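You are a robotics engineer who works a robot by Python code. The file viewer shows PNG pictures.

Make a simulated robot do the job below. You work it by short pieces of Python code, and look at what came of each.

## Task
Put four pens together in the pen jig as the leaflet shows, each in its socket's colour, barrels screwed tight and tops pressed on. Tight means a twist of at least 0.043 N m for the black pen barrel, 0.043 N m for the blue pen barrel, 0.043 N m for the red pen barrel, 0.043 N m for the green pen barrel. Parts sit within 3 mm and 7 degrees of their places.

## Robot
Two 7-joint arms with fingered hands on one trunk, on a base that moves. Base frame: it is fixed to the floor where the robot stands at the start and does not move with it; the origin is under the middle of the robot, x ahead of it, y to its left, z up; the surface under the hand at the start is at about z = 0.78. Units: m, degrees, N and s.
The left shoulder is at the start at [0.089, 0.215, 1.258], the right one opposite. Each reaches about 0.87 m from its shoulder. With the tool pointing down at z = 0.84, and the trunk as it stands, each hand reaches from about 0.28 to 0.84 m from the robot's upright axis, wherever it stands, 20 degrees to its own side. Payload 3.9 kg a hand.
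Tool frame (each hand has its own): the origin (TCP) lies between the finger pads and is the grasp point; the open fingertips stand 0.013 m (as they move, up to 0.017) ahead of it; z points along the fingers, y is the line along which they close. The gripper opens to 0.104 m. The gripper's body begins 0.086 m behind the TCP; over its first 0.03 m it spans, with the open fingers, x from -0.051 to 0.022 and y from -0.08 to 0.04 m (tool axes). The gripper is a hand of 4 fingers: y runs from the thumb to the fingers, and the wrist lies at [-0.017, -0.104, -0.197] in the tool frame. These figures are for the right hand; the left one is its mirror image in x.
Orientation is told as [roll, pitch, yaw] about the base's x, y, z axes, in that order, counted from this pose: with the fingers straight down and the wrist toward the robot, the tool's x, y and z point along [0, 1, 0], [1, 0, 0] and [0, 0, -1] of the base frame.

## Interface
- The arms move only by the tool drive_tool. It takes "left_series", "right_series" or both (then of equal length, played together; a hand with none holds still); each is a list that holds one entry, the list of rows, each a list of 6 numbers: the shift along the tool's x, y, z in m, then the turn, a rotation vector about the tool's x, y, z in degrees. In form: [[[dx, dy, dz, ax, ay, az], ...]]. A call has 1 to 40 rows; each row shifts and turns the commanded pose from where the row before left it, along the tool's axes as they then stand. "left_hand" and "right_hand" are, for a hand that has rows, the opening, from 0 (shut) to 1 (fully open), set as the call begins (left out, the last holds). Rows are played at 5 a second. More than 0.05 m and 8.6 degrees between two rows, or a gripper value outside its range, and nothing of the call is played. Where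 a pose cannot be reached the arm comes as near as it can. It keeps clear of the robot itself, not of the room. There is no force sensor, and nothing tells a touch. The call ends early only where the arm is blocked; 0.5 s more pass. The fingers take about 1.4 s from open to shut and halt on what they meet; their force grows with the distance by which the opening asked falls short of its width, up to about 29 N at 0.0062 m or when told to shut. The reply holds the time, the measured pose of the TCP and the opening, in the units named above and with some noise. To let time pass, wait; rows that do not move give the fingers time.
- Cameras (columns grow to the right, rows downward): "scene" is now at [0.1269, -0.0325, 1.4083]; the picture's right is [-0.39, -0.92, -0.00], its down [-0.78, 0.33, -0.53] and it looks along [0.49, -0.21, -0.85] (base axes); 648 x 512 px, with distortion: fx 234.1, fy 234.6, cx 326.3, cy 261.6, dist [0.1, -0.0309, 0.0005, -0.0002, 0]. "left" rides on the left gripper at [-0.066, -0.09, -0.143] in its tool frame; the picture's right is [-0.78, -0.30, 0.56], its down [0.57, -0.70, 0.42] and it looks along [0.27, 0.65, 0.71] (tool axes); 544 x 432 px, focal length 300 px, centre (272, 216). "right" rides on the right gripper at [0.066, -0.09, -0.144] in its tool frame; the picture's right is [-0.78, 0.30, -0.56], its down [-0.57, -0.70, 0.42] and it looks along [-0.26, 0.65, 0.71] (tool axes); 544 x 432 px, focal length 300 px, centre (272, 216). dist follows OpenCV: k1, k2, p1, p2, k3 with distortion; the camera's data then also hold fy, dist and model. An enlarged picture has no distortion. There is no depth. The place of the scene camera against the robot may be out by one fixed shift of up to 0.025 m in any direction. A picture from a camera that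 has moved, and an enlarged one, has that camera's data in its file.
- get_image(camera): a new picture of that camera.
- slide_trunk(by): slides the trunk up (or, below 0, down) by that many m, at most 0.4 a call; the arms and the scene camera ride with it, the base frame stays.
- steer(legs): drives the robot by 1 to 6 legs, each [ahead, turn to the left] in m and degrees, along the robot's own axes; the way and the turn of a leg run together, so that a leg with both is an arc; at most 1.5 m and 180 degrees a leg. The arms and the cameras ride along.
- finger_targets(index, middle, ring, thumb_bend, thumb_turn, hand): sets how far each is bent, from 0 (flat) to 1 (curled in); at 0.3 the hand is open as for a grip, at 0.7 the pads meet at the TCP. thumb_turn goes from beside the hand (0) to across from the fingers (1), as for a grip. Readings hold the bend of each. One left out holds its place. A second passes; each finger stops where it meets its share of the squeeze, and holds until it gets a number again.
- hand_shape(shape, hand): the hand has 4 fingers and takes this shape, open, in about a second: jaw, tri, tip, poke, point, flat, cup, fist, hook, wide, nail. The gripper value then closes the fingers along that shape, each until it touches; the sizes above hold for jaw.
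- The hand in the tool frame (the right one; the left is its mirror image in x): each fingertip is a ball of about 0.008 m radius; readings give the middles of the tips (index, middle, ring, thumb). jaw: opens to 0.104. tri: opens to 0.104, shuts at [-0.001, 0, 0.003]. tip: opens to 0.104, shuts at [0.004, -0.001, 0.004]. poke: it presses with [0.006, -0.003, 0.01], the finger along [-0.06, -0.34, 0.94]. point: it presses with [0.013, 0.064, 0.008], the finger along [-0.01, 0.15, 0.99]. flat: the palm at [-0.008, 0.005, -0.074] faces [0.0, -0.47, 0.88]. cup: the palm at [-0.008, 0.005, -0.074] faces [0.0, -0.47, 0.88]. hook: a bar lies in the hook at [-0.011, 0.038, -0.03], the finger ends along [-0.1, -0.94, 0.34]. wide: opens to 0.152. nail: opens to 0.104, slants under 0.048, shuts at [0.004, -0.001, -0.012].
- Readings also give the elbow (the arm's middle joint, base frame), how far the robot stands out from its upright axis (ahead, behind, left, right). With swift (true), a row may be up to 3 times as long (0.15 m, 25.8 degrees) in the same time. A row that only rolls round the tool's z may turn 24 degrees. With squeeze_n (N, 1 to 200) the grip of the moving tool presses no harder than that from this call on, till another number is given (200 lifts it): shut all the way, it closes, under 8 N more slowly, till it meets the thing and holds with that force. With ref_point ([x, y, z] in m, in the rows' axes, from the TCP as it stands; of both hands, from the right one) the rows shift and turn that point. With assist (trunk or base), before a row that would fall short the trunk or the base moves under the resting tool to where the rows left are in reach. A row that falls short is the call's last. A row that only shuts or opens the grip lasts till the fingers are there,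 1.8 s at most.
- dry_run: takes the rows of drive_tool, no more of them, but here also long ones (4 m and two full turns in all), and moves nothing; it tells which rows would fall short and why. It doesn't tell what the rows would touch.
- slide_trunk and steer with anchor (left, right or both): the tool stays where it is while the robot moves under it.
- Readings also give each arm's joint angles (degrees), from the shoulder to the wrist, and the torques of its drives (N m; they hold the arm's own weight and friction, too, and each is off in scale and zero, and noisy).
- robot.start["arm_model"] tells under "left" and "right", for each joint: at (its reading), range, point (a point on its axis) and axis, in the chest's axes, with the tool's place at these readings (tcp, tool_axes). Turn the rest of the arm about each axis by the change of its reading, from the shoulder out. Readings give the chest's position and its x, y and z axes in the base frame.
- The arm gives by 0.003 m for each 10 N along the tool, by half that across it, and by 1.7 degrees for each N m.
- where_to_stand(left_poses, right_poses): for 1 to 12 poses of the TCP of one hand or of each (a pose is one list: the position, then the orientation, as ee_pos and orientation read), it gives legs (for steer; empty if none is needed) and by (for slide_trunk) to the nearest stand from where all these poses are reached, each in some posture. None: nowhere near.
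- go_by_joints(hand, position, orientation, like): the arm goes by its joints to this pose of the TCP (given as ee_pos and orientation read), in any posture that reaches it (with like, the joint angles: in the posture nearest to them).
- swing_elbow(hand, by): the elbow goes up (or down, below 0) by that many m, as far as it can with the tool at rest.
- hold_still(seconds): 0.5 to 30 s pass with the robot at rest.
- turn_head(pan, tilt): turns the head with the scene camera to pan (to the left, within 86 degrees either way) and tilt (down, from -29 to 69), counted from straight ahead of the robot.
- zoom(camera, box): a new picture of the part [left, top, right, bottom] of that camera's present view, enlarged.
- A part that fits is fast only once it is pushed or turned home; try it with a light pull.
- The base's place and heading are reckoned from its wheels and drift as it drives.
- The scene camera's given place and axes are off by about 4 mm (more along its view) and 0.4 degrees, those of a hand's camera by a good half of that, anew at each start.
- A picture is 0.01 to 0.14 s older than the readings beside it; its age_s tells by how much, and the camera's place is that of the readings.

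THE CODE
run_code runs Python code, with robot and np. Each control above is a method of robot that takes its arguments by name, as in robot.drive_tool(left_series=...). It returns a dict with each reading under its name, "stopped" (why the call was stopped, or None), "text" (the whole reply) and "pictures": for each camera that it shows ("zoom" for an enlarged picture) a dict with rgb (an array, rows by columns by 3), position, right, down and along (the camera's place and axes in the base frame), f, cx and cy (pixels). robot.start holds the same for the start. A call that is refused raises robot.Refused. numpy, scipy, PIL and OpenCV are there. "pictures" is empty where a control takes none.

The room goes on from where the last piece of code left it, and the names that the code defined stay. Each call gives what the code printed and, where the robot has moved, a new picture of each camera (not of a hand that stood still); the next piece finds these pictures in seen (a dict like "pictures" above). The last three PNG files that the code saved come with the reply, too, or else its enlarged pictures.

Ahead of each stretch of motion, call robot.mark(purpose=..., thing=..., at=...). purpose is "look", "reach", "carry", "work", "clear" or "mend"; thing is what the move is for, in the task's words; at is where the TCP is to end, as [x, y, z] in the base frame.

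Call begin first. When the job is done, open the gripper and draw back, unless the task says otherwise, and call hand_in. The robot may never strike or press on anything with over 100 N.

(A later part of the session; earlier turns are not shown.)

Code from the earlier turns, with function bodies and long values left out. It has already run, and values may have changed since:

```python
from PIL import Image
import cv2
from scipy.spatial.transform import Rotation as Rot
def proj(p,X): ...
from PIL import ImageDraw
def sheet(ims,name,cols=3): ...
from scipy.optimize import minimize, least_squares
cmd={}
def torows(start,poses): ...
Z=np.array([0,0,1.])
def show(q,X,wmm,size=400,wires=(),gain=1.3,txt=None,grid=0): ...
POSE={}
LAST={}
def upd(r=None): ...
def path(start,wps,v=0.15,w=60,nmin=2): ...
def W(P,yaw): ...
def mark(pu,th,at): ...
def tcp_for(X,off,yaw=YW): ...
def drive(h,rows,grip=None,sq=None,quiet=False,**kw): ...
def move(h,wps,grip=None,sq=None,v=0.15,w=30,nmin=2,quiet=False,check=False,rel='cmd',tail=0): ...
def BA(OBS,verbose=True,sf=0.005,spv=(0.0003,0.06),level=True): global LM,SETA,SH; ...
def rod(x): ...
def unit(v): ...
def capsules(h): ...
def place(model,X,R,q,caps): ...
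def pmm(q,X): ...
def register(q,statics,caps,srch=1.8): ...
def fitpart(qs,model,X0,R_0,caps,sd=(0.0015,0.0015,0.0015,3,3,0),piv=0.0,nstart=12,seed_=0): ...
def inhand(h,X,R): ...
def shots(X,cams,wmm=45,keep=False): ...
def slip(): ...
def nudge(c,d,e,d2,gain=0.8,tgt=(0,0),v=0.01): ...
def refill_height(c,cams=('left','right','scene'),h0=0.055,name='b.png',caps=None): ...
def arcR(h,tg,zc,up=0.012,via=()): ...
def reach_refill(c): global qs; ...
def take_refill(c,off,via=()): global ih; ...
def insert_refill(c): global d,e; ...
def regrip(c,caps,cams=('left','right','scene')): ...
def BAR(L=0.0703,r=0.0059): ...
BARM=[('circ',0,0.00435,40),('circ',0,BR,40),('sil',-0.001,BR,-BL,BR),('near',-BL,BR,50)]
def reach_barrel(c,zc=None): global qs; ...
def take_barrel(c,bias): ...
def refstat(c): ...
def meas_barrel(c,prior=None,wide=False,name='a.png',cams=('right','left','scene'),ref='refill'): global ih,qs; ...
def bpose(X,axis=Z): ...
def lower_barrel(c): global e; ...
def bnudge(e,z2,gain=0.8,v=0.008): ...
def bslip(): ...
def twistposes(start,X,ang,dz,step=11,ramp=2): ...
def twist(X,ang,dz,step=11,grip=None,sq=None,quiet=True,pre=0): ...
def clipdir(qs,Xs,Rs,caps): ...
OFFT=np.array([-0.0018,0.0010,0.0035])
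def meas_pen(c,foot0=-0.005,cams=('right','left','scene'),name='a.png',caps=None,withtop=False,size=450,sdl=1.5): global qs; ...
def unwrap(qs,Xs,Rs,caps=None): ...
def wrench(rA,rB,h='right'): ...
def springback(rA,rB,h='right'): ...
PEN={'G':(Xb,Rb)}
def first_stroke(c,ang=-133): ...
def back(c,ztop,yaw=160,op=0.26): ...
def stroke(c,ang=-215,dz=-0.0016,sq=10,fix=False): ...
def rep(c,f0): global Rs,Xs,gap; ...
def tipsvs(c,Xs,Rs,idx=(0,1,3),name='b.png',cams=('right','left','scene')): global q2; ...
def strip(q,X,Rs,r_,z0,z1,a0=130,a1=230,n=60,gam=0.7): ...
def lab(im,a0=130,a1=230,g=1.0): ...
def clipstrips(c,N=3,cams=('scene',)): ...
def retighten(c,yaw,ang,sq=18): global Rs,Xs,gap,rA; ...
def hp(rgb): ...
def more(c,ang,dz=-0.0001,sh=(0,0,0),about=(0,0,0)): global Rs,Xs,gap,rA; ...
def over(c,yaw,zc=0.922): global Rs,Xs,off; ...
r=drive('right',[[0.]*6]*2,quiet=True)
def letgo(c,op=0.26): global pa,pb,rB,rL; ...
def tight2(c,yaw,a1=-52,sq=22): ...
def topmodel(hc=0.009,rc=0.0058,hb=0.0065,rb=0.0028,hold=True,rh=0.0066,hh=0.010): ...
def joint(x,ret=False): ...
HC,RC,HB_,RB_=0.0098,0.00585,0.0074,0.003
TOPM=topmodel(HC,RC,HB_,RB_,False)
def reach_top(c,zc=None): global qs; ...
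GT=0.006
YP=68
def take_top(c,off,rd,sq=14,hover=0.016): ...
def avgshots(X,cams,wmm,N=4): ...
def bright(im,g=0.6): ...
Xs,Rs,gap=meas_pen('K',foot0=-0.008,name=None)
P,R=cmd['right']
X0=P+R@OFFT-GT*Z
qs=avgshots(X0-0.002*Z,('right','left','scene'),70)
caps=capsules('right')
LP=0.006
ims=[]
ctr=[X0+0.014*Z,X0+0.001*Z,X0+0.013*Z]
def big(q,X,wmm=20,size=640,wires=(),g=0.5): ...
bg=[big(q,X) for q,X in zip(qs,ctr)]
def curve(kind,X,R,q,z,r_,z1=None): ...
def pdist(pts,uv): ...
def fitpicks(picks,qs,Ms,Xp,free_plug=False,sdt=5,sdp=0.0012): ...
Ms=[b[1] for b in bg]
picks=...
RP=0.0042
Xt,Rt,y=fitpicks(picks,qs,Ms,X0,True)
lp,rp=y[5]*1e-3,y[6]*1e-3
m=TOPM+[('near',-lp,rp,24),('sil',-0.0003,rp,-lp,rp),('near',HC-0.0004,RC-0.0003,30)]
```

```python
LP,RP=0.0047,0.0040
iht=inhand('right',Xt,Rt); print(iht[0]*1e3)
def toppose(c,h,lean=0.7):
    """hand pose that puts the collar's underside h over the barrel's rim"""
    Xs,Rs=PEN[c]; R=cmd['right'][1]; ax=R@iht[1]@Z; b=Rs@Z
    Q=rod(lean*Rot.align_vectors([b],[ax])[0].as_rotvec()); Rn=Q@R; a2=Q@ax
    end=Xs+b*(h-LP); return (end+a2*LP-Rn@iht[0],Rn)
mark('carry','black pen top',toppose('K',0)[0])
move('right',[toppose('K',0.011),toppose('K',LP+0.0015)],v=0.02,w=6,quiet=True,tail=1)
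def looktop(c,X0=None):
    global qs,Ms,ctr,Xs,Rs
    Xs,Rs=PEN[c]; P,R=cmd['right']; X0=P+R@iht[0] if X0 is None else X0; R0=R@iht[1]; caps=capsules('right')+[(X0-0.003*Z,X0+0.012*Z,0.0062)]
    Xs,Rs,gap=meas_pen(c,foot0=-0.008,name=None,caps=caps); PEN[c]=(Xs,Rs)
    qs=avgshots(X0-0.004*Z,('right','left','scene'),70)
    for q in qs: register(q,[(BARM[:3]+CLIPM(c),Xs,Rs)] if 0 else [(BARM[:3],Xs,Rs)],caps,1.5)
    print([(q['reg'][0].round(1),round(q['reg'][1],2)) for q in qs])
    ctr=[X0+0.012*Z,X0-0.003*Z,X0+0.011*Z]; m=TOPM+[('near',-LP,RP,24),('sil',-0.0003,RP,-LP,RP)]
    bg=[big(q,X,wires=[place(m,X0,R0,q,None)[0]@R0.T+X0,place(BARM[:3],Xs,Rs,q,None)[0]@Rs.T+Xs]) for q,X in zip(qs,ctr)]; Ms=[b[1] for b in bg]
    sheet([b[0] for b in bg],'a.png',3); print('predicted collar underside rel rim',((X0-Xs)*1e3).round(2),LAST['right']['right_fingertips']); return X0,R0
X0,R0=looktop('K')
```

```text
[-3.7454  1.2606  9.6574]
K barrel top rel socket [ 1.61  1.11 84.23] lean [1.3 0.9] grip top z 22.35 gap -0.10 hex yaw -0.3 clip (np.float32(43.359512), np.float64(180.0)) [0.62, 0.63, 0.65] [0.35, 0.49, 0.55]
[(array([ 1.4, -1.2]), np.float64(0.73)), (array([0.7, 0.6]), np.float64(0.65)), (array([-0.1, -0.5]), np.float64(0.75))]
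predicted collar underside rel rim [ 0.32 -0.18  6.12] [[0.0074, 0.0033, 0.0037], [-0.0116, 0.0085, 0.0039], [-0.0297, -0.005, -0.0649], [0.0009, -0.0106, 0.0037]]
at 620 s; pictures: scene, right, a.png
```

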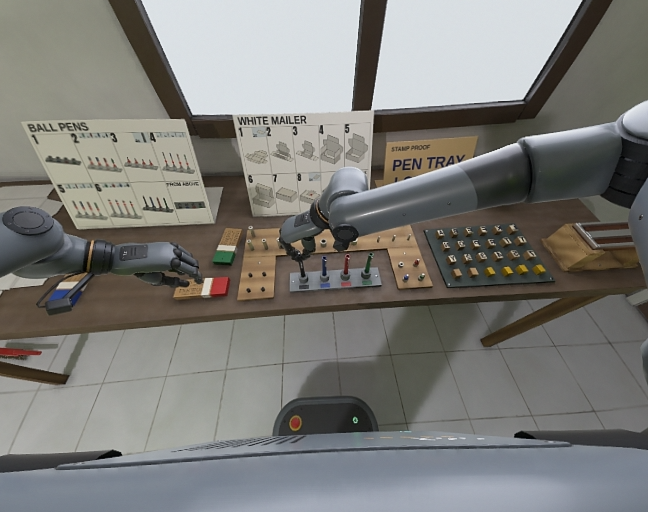

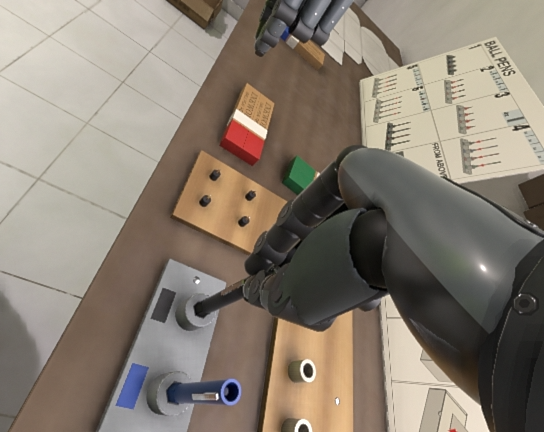

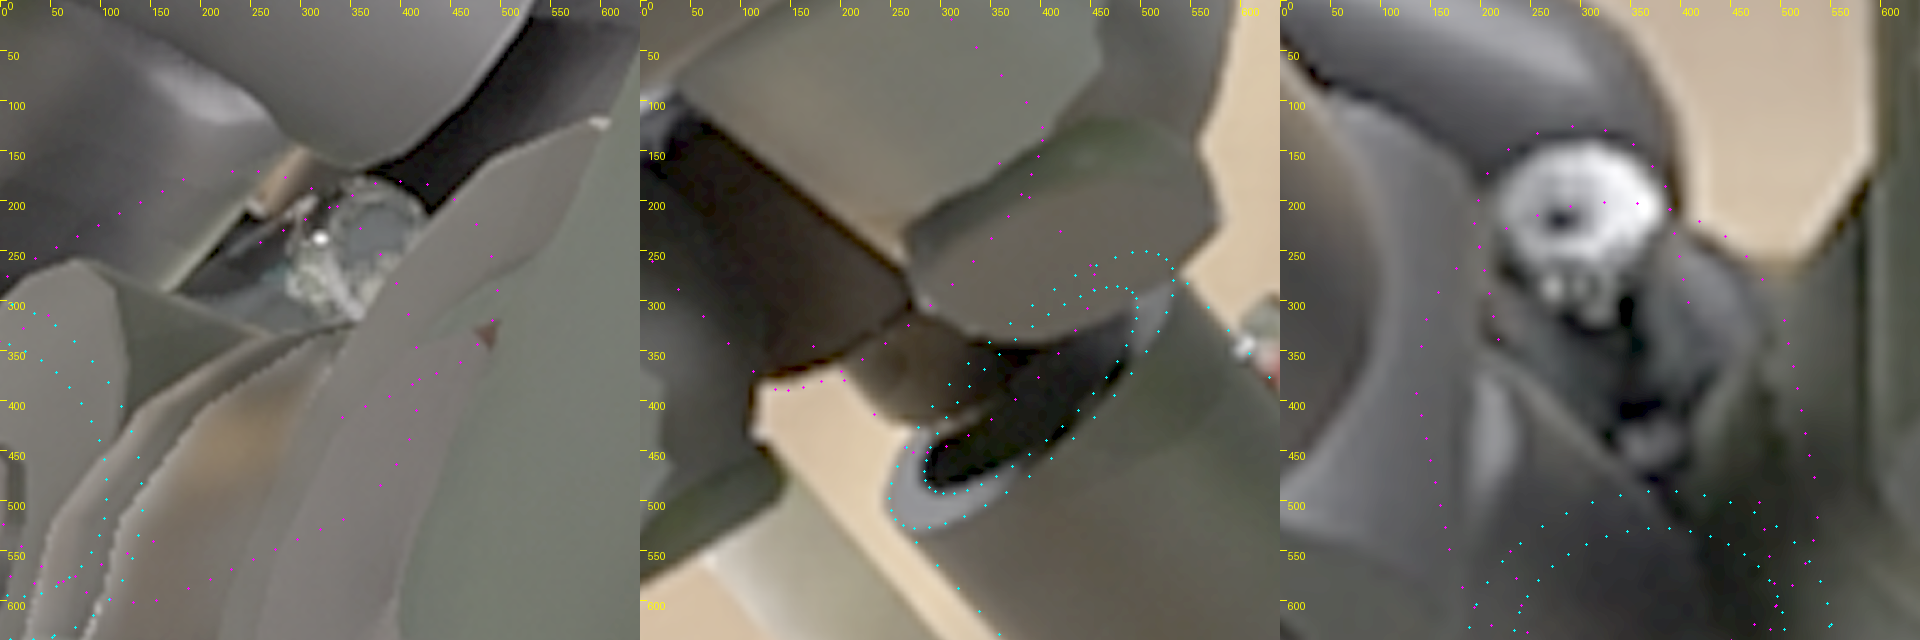

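```python
P,R=cmd['right']; b=PEN['K'][1]@Z
move('right',[(P-0.0042*b,R)],v=0.008,quiet=True,tail=1,nmin=3)
print(LAST['right']['right_joint torques'])
X0,R0=looktop('K')
```

```text
[14.78, 4.22, 7.88, 0.91, -0.72, 0.81, 0.03]
K barrel top rel socket [ 2.31  0.44 84.05] lean [1.7 0.4] grip top z 22.19 gap -0.12 hex yaw 1.2 clip (np.float32(41.273655), np.float64(180.0)) [0.63, 0.65, 0.64] [0.35, 0.5, 0.55]
[(array([ 1.4, -0.3]), np.float64(0.73)), (array([-0.7, -1. ]), np.float64(0.71)), (array([-0.1, -0. ]), np.float64(0.76))]
predicted collar underside rel rim [-0.47  0.42  2.1 ] [[0.0075, 0.0035, 0.0032], [-0.0116, 0.0085, 0.0039], [-0.0297, -0.005, -0.0649], [0.0004, -0.0106, 0.003]]
at 622 s; pictures: scene, right, a.png
```

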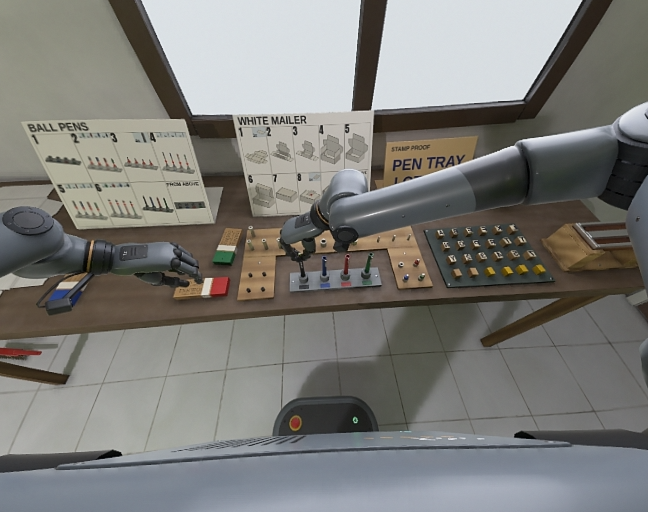

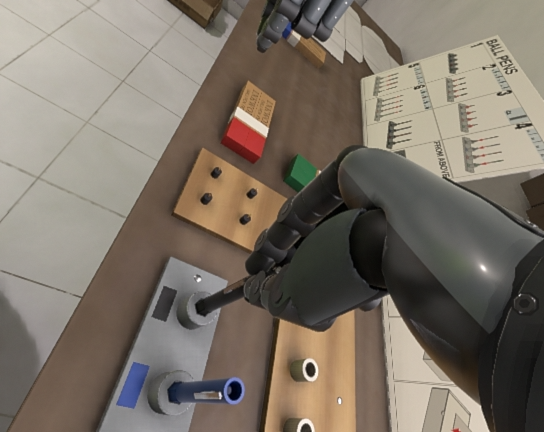

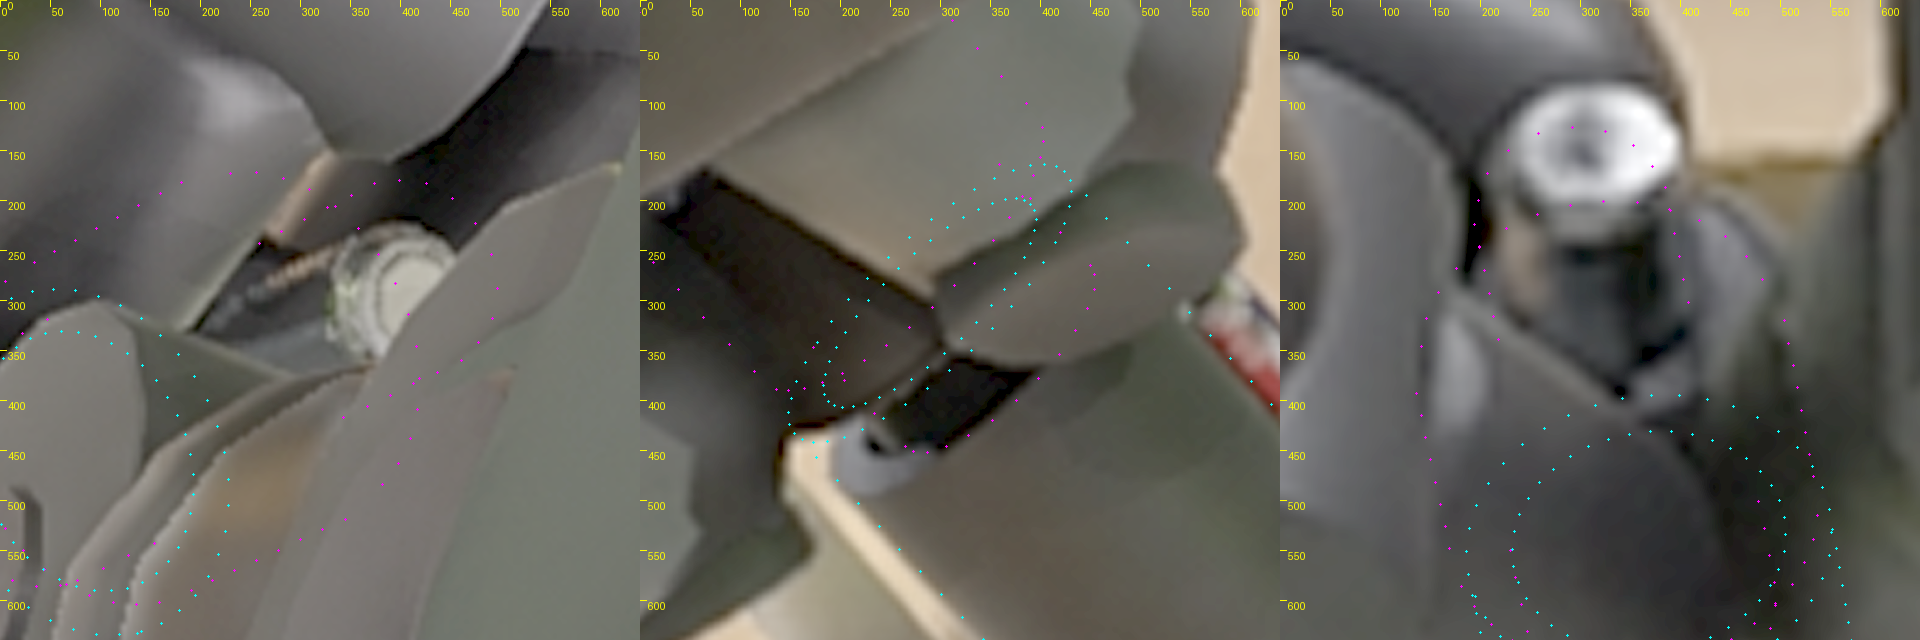

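```python
r0=LAST['right']; P,R=cmd['right']; b=PEN['K'][1]@Z
side=(LM['HK']-PEN['K'][0])*[1,1,0]*0.6
mark('work','black pen top',P-0.009*b+side)
rows=[[0.]*6]*2+torows(cmd['right'],path(cmd['right'],[(P-0.009*b+side,R)],0.008,30,4))+[[0.]*6]
r1=drive('right',rows,grip=0,sq=22,quiet=True)
wrench(r1,r0); print(r1['right_fingertips'],((POSE['right'][0]-cmd['right'][0])*1e3).round(1))
def lookjoint(c,name='a.png',cams=('right','left','scene'),wmm=26):
    global qs
    X=PEN[c][0]; qs=avgshots(X,cams,70,3)
    sheet([big(q,X+(0.001 if cam=='left' else 0.008)*Z,wmm)[0] for q,cam in zip(qs,cams)],name,3)
lookjoint('K')
```

```text
dtorque [-4.63 -0.84 -5.11 -0.89  0.48 -1.61 -0.18] F [  1.   -0.6 -11.8] M [-0.193  0.263  0.148] sd Mz 0.077
[[0.0074, 0.0002, 0.0016], [-0.0116, 0.0085, 0.0039], [-0.0297, -0.005, -0.0649], [0.0008, -0.0081, 0.0024]] [0.9 1.7 8.2]
at 624 s; pictures: scene, a.png
```

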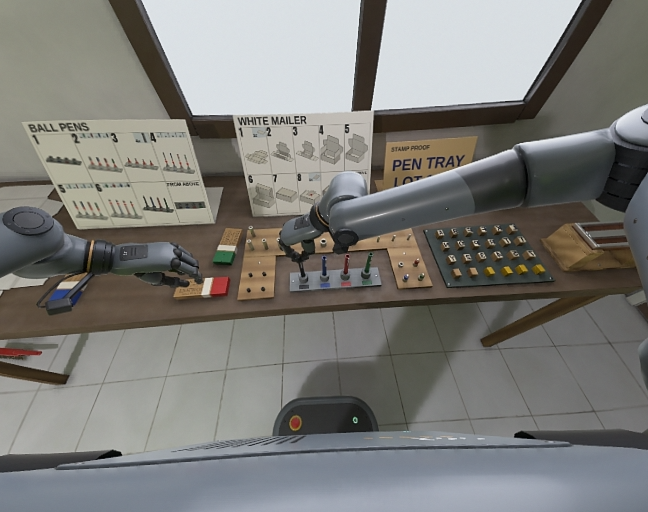

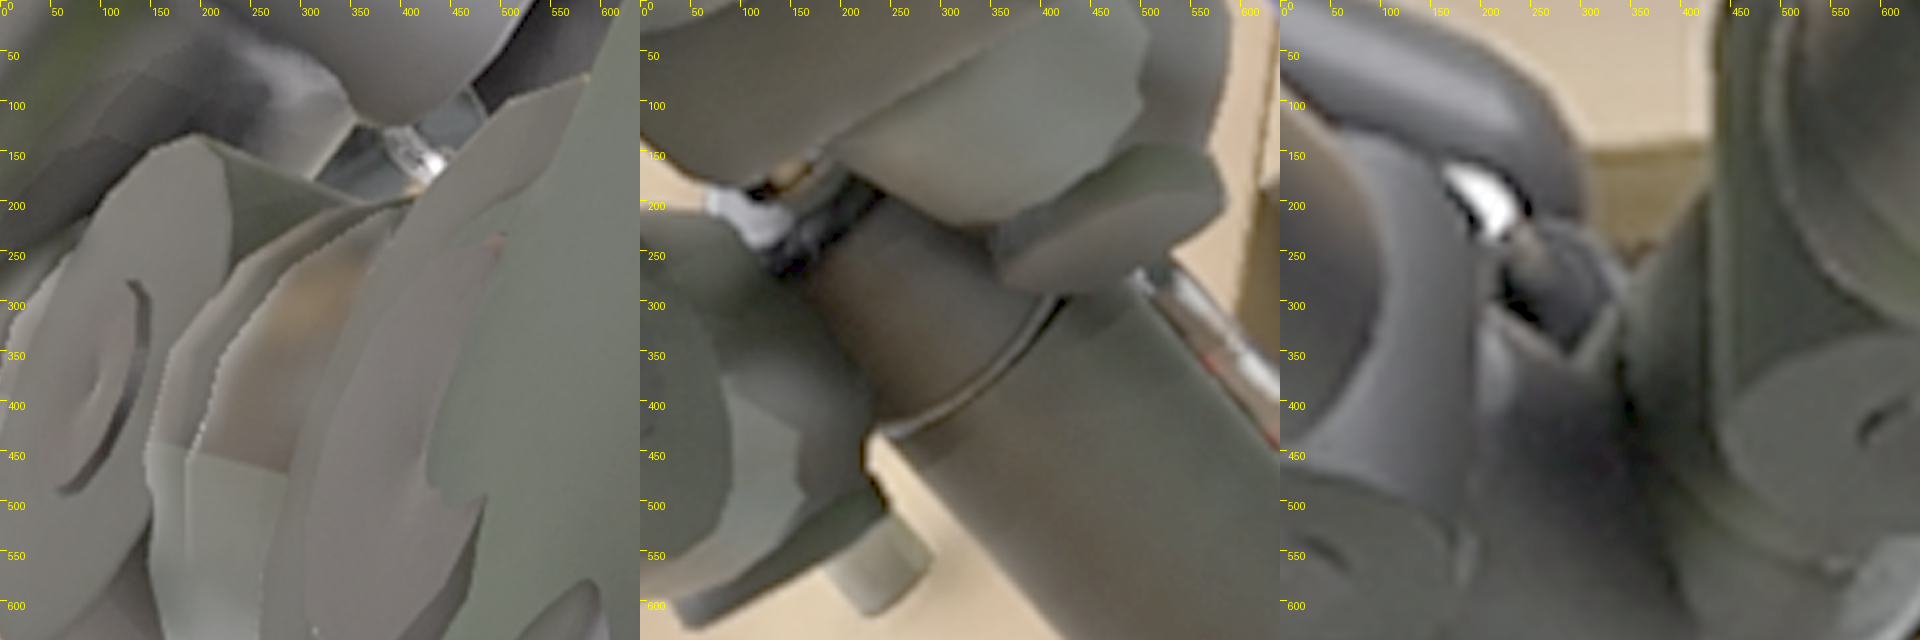

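```python
P,R=cmd['right']
r2=move('right',[(P-0.006*Z,R)],v=0.008,quiet=True,tail=1,nmin=3)
wrench(r2,r0); print(r2['right_fingertips'],((POSE['right'][0]-cmd['right'][0])*1e3).round(1))
lookjoint('K')
```

```text
dtorque [-7.8  -1.5  -8.71 -1.11  0.83 -2.59 -0.28] F [  0.9  -0.7 -19.8] M [-0.26   0.282  0.173] sd Mz 0.078
[[0.0069, -0.0004, 0.0018], [-0.011, 0.01, 0.0031], [-0.0297, -0.005, -0.0649], [0.0008, -0.0081, 0.0024]] [ 1.8  4.  15.2]
at 626 s; pictures: scene, a.png
```

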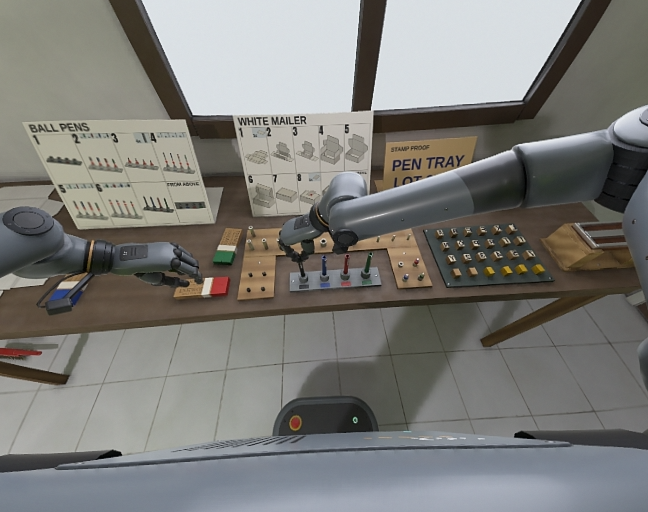

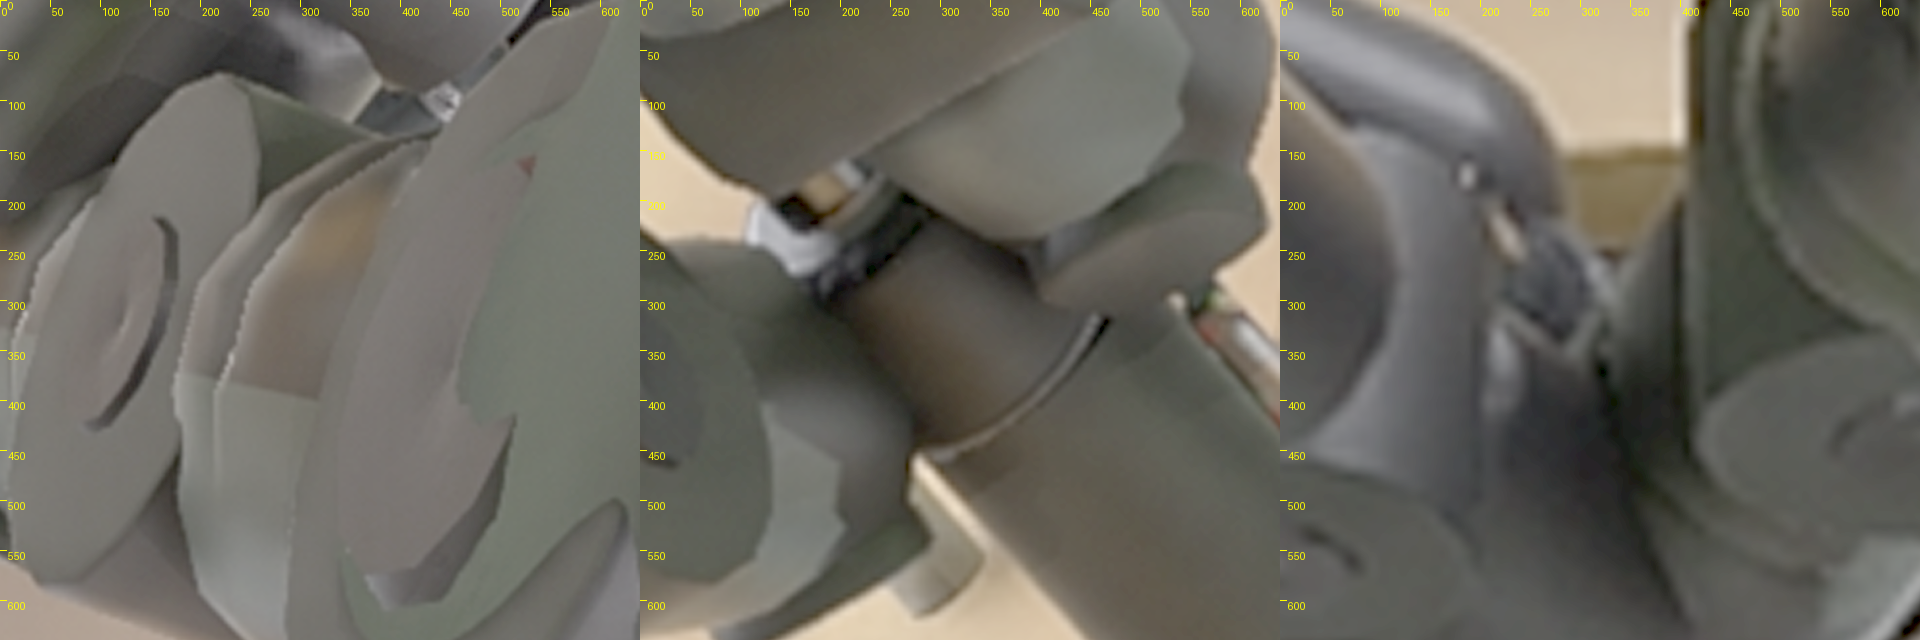

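```python
P,R=cmd['right']; mark('work','black pen top',P+0.0155*Z)
r3=move('right',[(P+0.0155*Z,R)],v=0.02,quiet=True,tail=1,nmin=3)
wrench(r3,r0); print(r3['right_fingertips'],((POSE['right'][0]-cmd['right'][0])*1e3).round(1))
lookjoint('K','b.png')
X=PEN['K'][0]; Xs,Rs,gap=meas_pen('K',foot0=-0.007,caps=capsules('right')+[(X,X+0.012*Z,0.0062)])
```

```text
dtorque [ 0.51 -0.6   0.04 -0.33 -0.11 -0.1   0.04] F [ 1.3  1.4 -0.6] M [-0.368  0.085 -0.103] sd Mz 0.076
[[0.0079, 0.0005, 0.0028], [-0.0112, 0.0098, 0.0046], [-0.0297, -0.005, -0.0649], [0.0009, -0.0072, 0.0021]] [ 2.1 -0.5  1.5]
K barrel top rel socket [ 1.18  0.75 85.17] lean [0.8 0.7] grip top z 23.21 gap -0.03 hex yaw -2.5 clip (np.float32(36.15185), np.float64(180.0)) [0.64, 0.62, 0.63] [0.39, 0.49, 0.55]
at 627 s; pictures: scene, right, b.png, a.png
```

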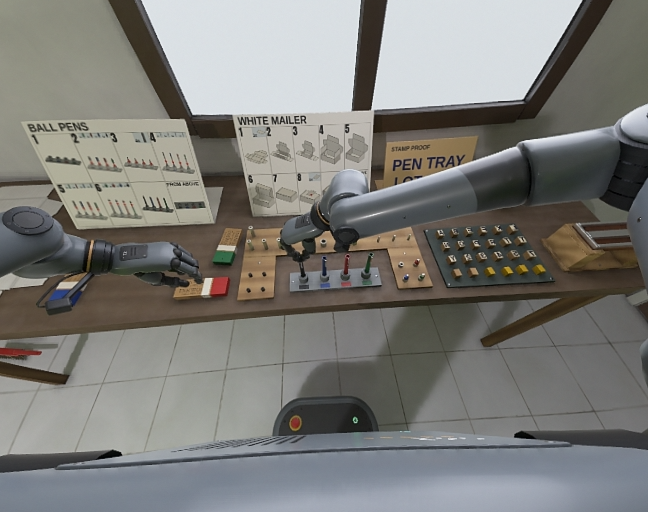

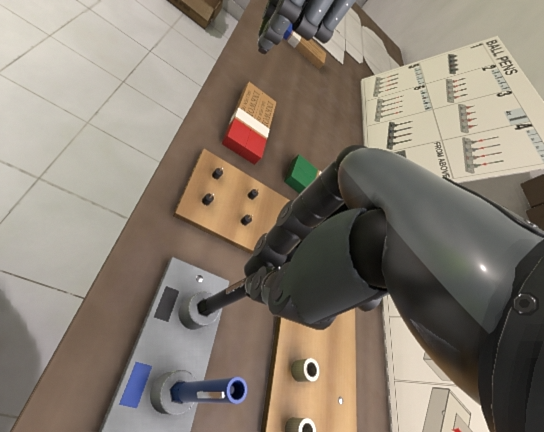

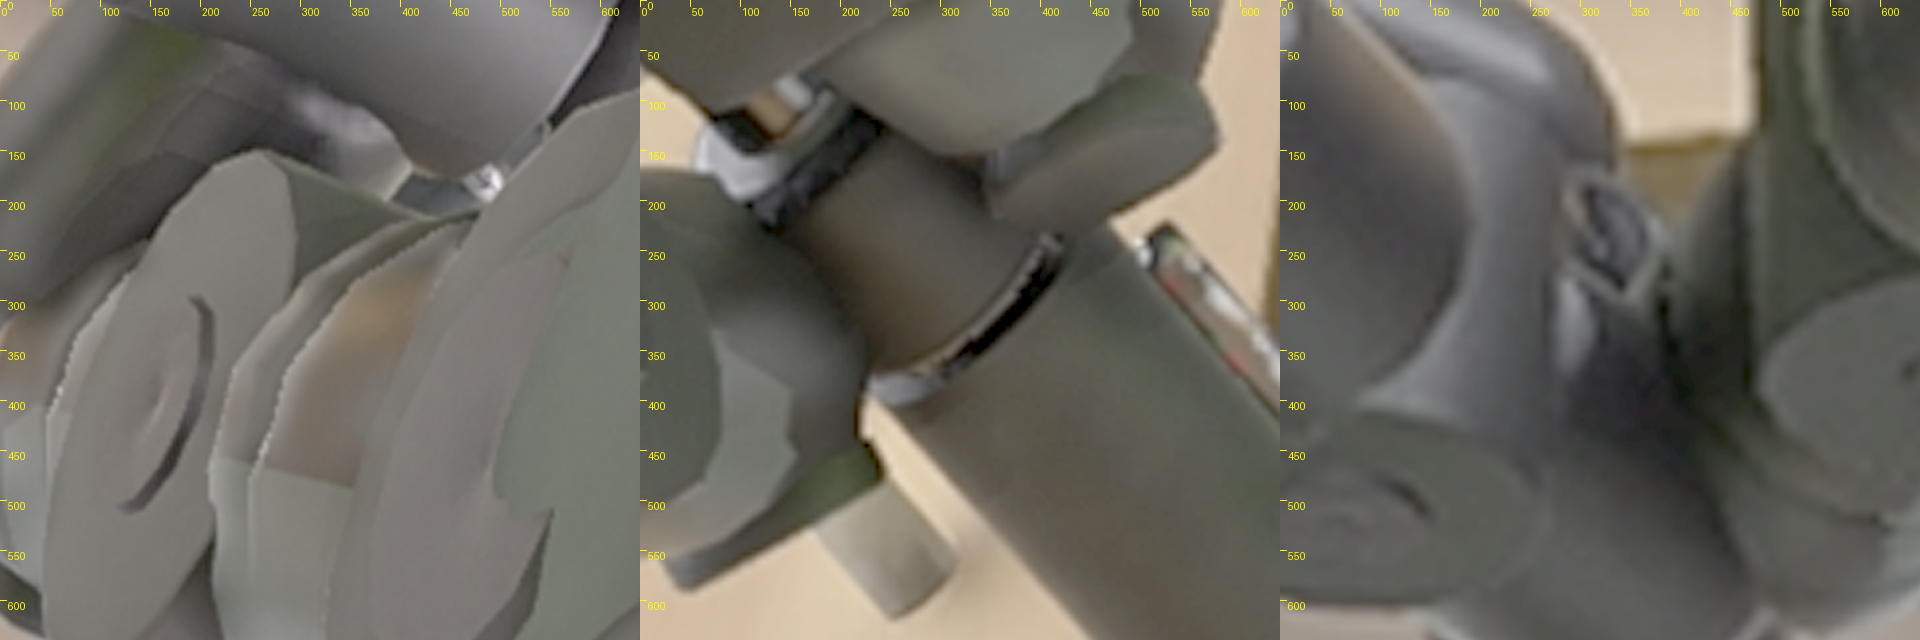

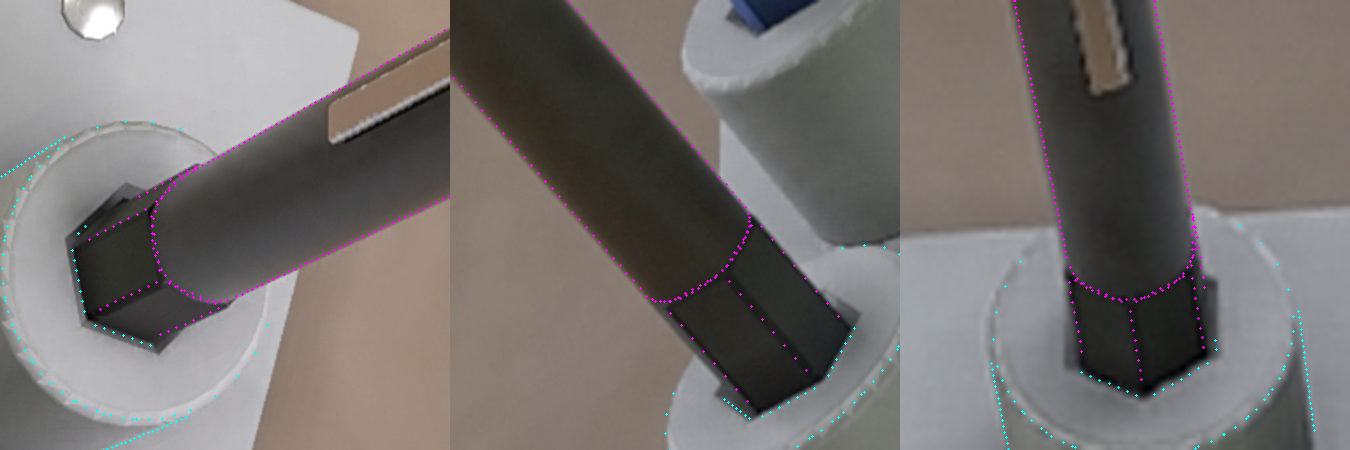

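```python
P,R=cmd['right']
r4=move('right',[(P+0.003*Z+np.array([-0.0008,-0.0004,0]),R)],v=0.008,quiet=True,tail=1,nmin=3)
wrench(r4,r0); print(r4['right_fingertips'],((POSE['right'][0]-cmd['right'][0])*1e3).round(1))
lookjoint('K','b.png')
X=PEN['K'][0]; Xs,Rs,gap=meas_pen('K',foot0=-0.0065,caps=capsules('right')+[(X,X+0.012*Z,0.0062)])
```

```text
dtorque [ 0.73 -0.17  0.14 -0.31 -0.03 -0.17  0.01] F [0.7 0.1 0.7] M [-0.238  0.21   0.047] sd Mz 0.076
[[0.0079, 0.0005, 0.0028], [-0.0112, 0.0098, 0.0046], [-0.0297, -0.005, -0.0649], [0.0008, -0.0077, 0.0012]] [1.6 0.7 1.7]
K barrel top rel socket [ 0.49  1.06 87.76] lean [0.5 0.9] grip top z 22.72 gap 3.05 hex yaw -0.6 clip (np.float32(33.114037), np.float64(180.0)) [0.63, 0.57, 0.64] [0.36, 0.5, 0.55]
at 628 s; pictures: scene, b.png, a.png
```

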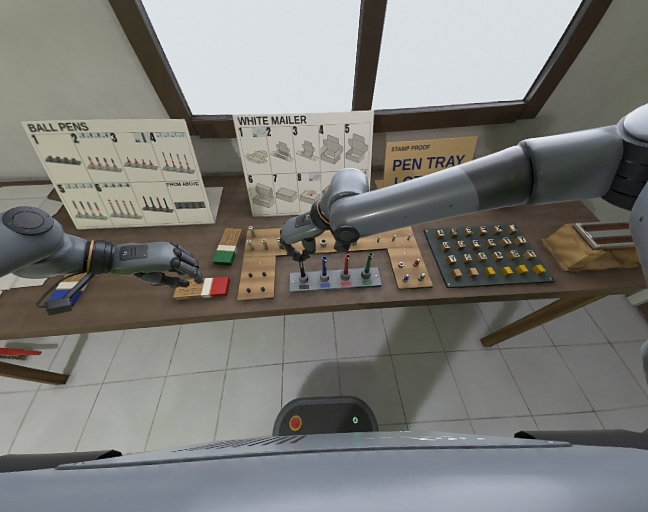

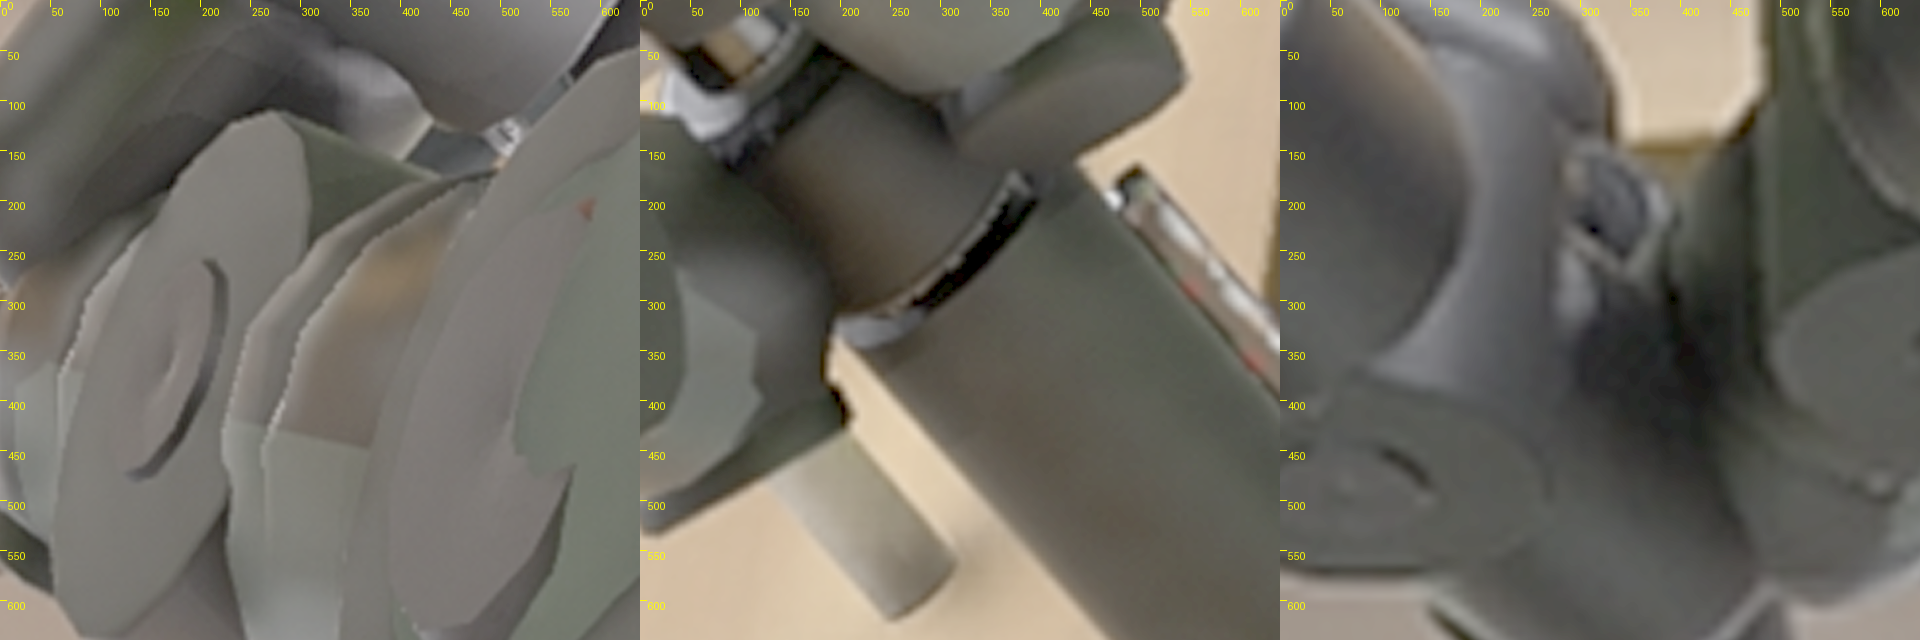

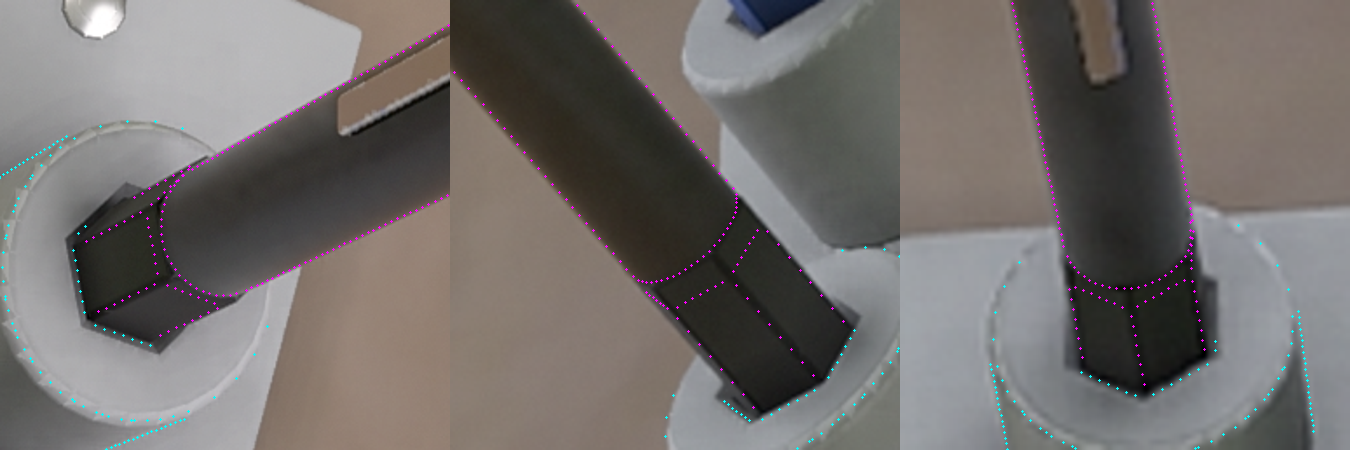

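```python
P,R=cmd['right']
r5=move('right',[(P-0.0062*Z,R)],v=0.012,quiet=True,tail=1,nmin=3); wrench(r5,r0)
lookjoint('K','b.png')
r6=drive('right',[[0.]*6],grip=0.24,quiet=True); print(r6['right_fingertips'])
X=PEN['K'][0]; Xs,Rs,gap=meas_pen('K',foot0=-0.008,caps=capsules('right'),withtop=True,name='c.png'); PEN['K']=(Xs,Rs)
lookjoint('K','a.png',wmm=30)
```

```text
dtorque [-0.73 -0.88 -0.98 -0.5  -0.07 -0.31  0.04] F [ 1.7  2.1 -3.8] M [-0.416 -0.018 -0.219] sd Mz 0.076
[[0.0092, 0.021, 0.0038], [-0.0107, 0.021, 0.0045], [-0.03, -0.0067, -0.0535], [0.0001, -0.0206, 0.0035]]
K barrel top rel socket [-0.31 -0.17 84.14] lean [0. 0.] grip top z 22.16 gap -0.01 hex yaw 2.5 clip (np.float32(42.242737), np.float64(180.0)) [0.62, 0.61, 0.67] [0.36, 0.5, 0.55]
at 631 s; pictures: scene, right, b.png, c.png, a.png
```

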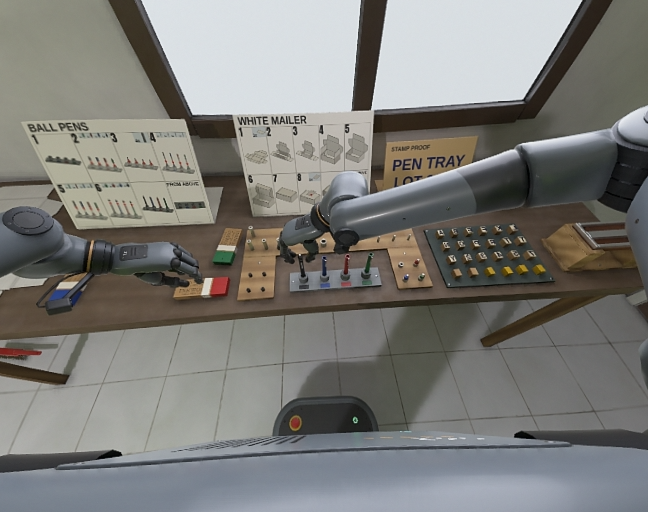

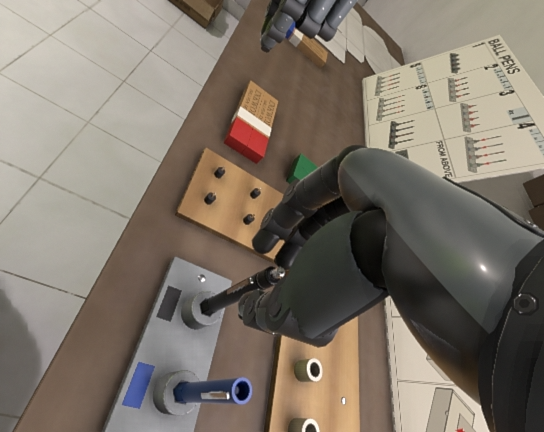

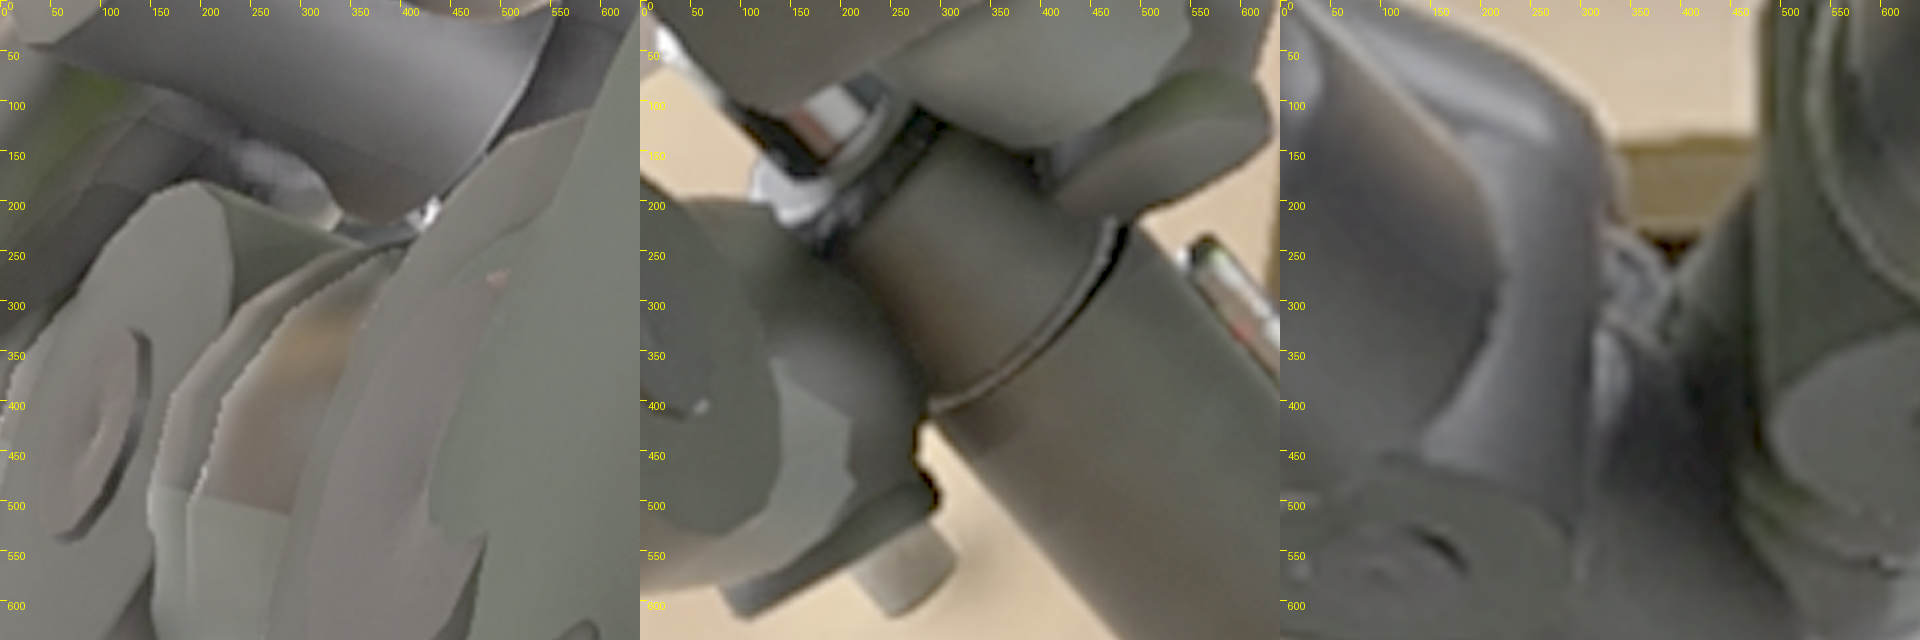

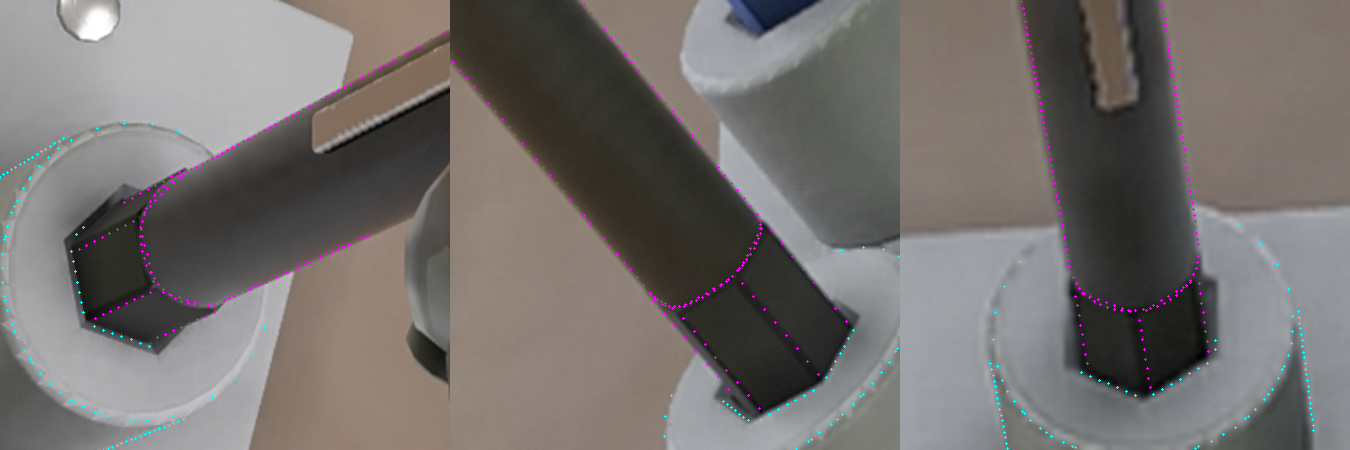

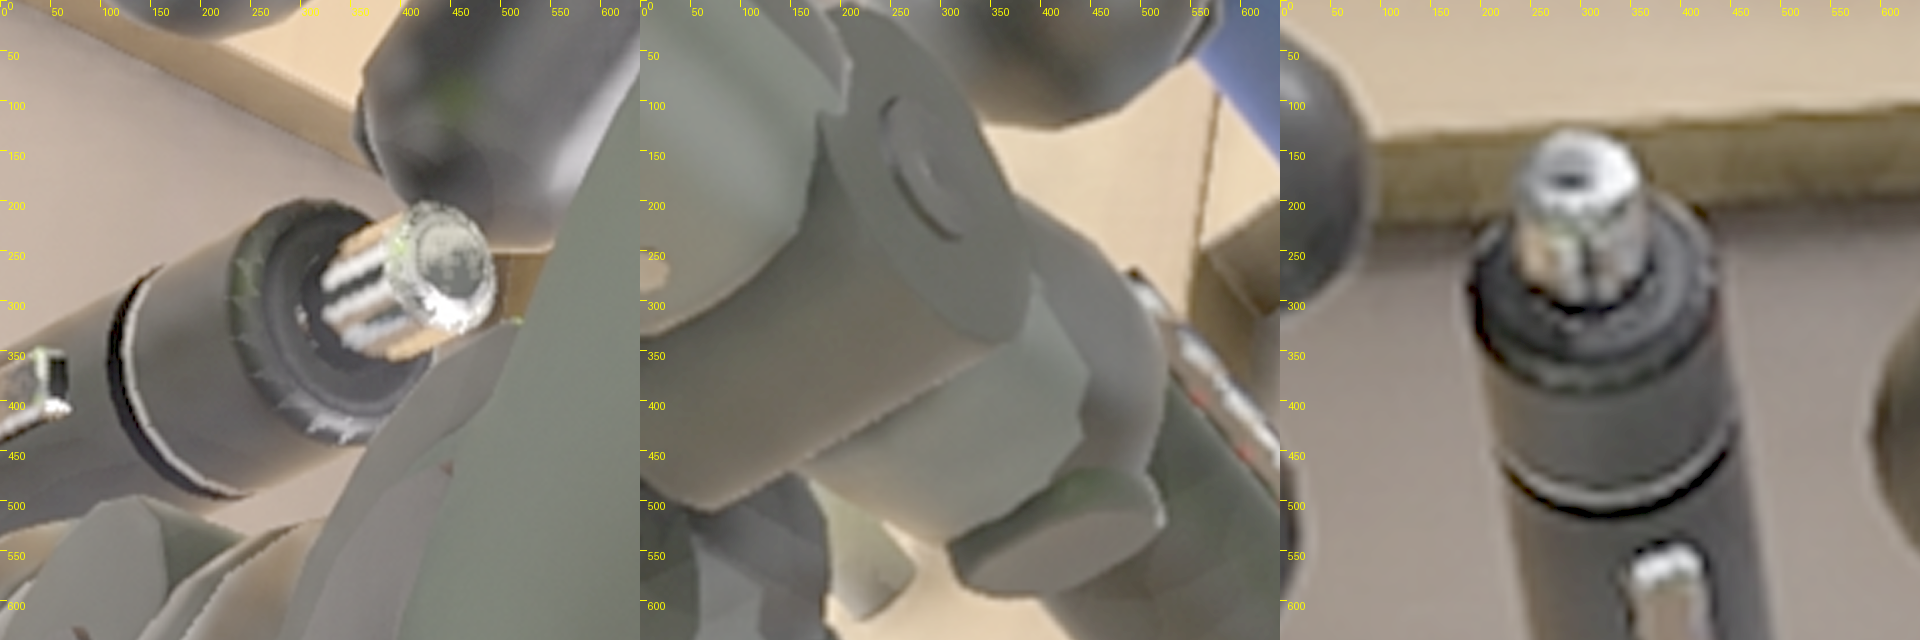

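```python
Xs,Rs=PEN['K']
# gap at rest
qk=avgshots(Xs+0.004*Z,('right','scene'),70); caps=capsules('right')
for q in qk: register(q,[(BARM[2:3]+[('near',0,0.0058,30)],Xs,Rs)],caps,1.2)
Xt,Rt=fitpart(qk,TOPM,Xs+0.001*Z,Rs,caps,sd=(0.0003,0.0003,0.001,2,2,0)); print('top rel rim',((Xt-Xs)*1e3).round(2),np.degrees((Rt@Z)[:2]).round(1),[q['psc'] for q in qk])
BT=Xs+(0.001+HC+HB_)*Z
P,R=cmd['right']; cmd['right']=(P+0.6*(POSE['right'][0]-P),R)
PK=np.array([0.006,-0.003,0.010]); T=tcp_for(BT+0.016*Z,PK,YP); mark('reach','black pen top',tcp_for(BT,PK,YP))
P,R=cmd['right']
move('right',[(P+0.024*Z,R),W(T,YP)],v=0.08,quiet=True)
r=robot.hand_shape(shape='poke',hand='right'); LAST['right']=r; upd(); print(r['right_fingertips'],r['right_bend'],r['right_width'],((POSE['right'][0]-cmd['right'][0])*1e3).round(1))
qs=avgshots(BT+0.006*Z,('right','left','scene'),80,2)
P,R=cmd['right']; tip=P+R@np.array(r['right_fingertips'][0])
sheet([big(q,BT+0.006*Z,60,wires=[np.array([tip,P+R@PK]),place(TOPM,Xt,Rt,q,None)[0]@Rt.T+Xt],g=0.7)[0] for q in qs],'a.png',3)
```

```text
top rel rim [ 0.02 -0.01  0.18] [ 1.6 -0.2] [(0.57, 69), (0.56, 69)]
Traceback (most recent call last):
  File "code189", line 10, in <module>
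    move('right',[(P+0.024*Z,R),W(T,YP)],v=0.08,quiet=True)
    ~~~~^^^^^^^^^^^^^^^^^^^^^^^^^^^^^^^^^^^^^^^^^^^^^^^^^^^
  File "code23", line 21, in move
    r=drive(h,rows,grip,sq,quiet)
  File "code23", line 4, in drive
    assert len(rows)<=40,len(rows)
           ^^^^^^^^^^^^^
AssertionError: 43
at 631 s; pictures: 2353_zoom.png, 2354_zoom.png, 2355_zoom.png
```

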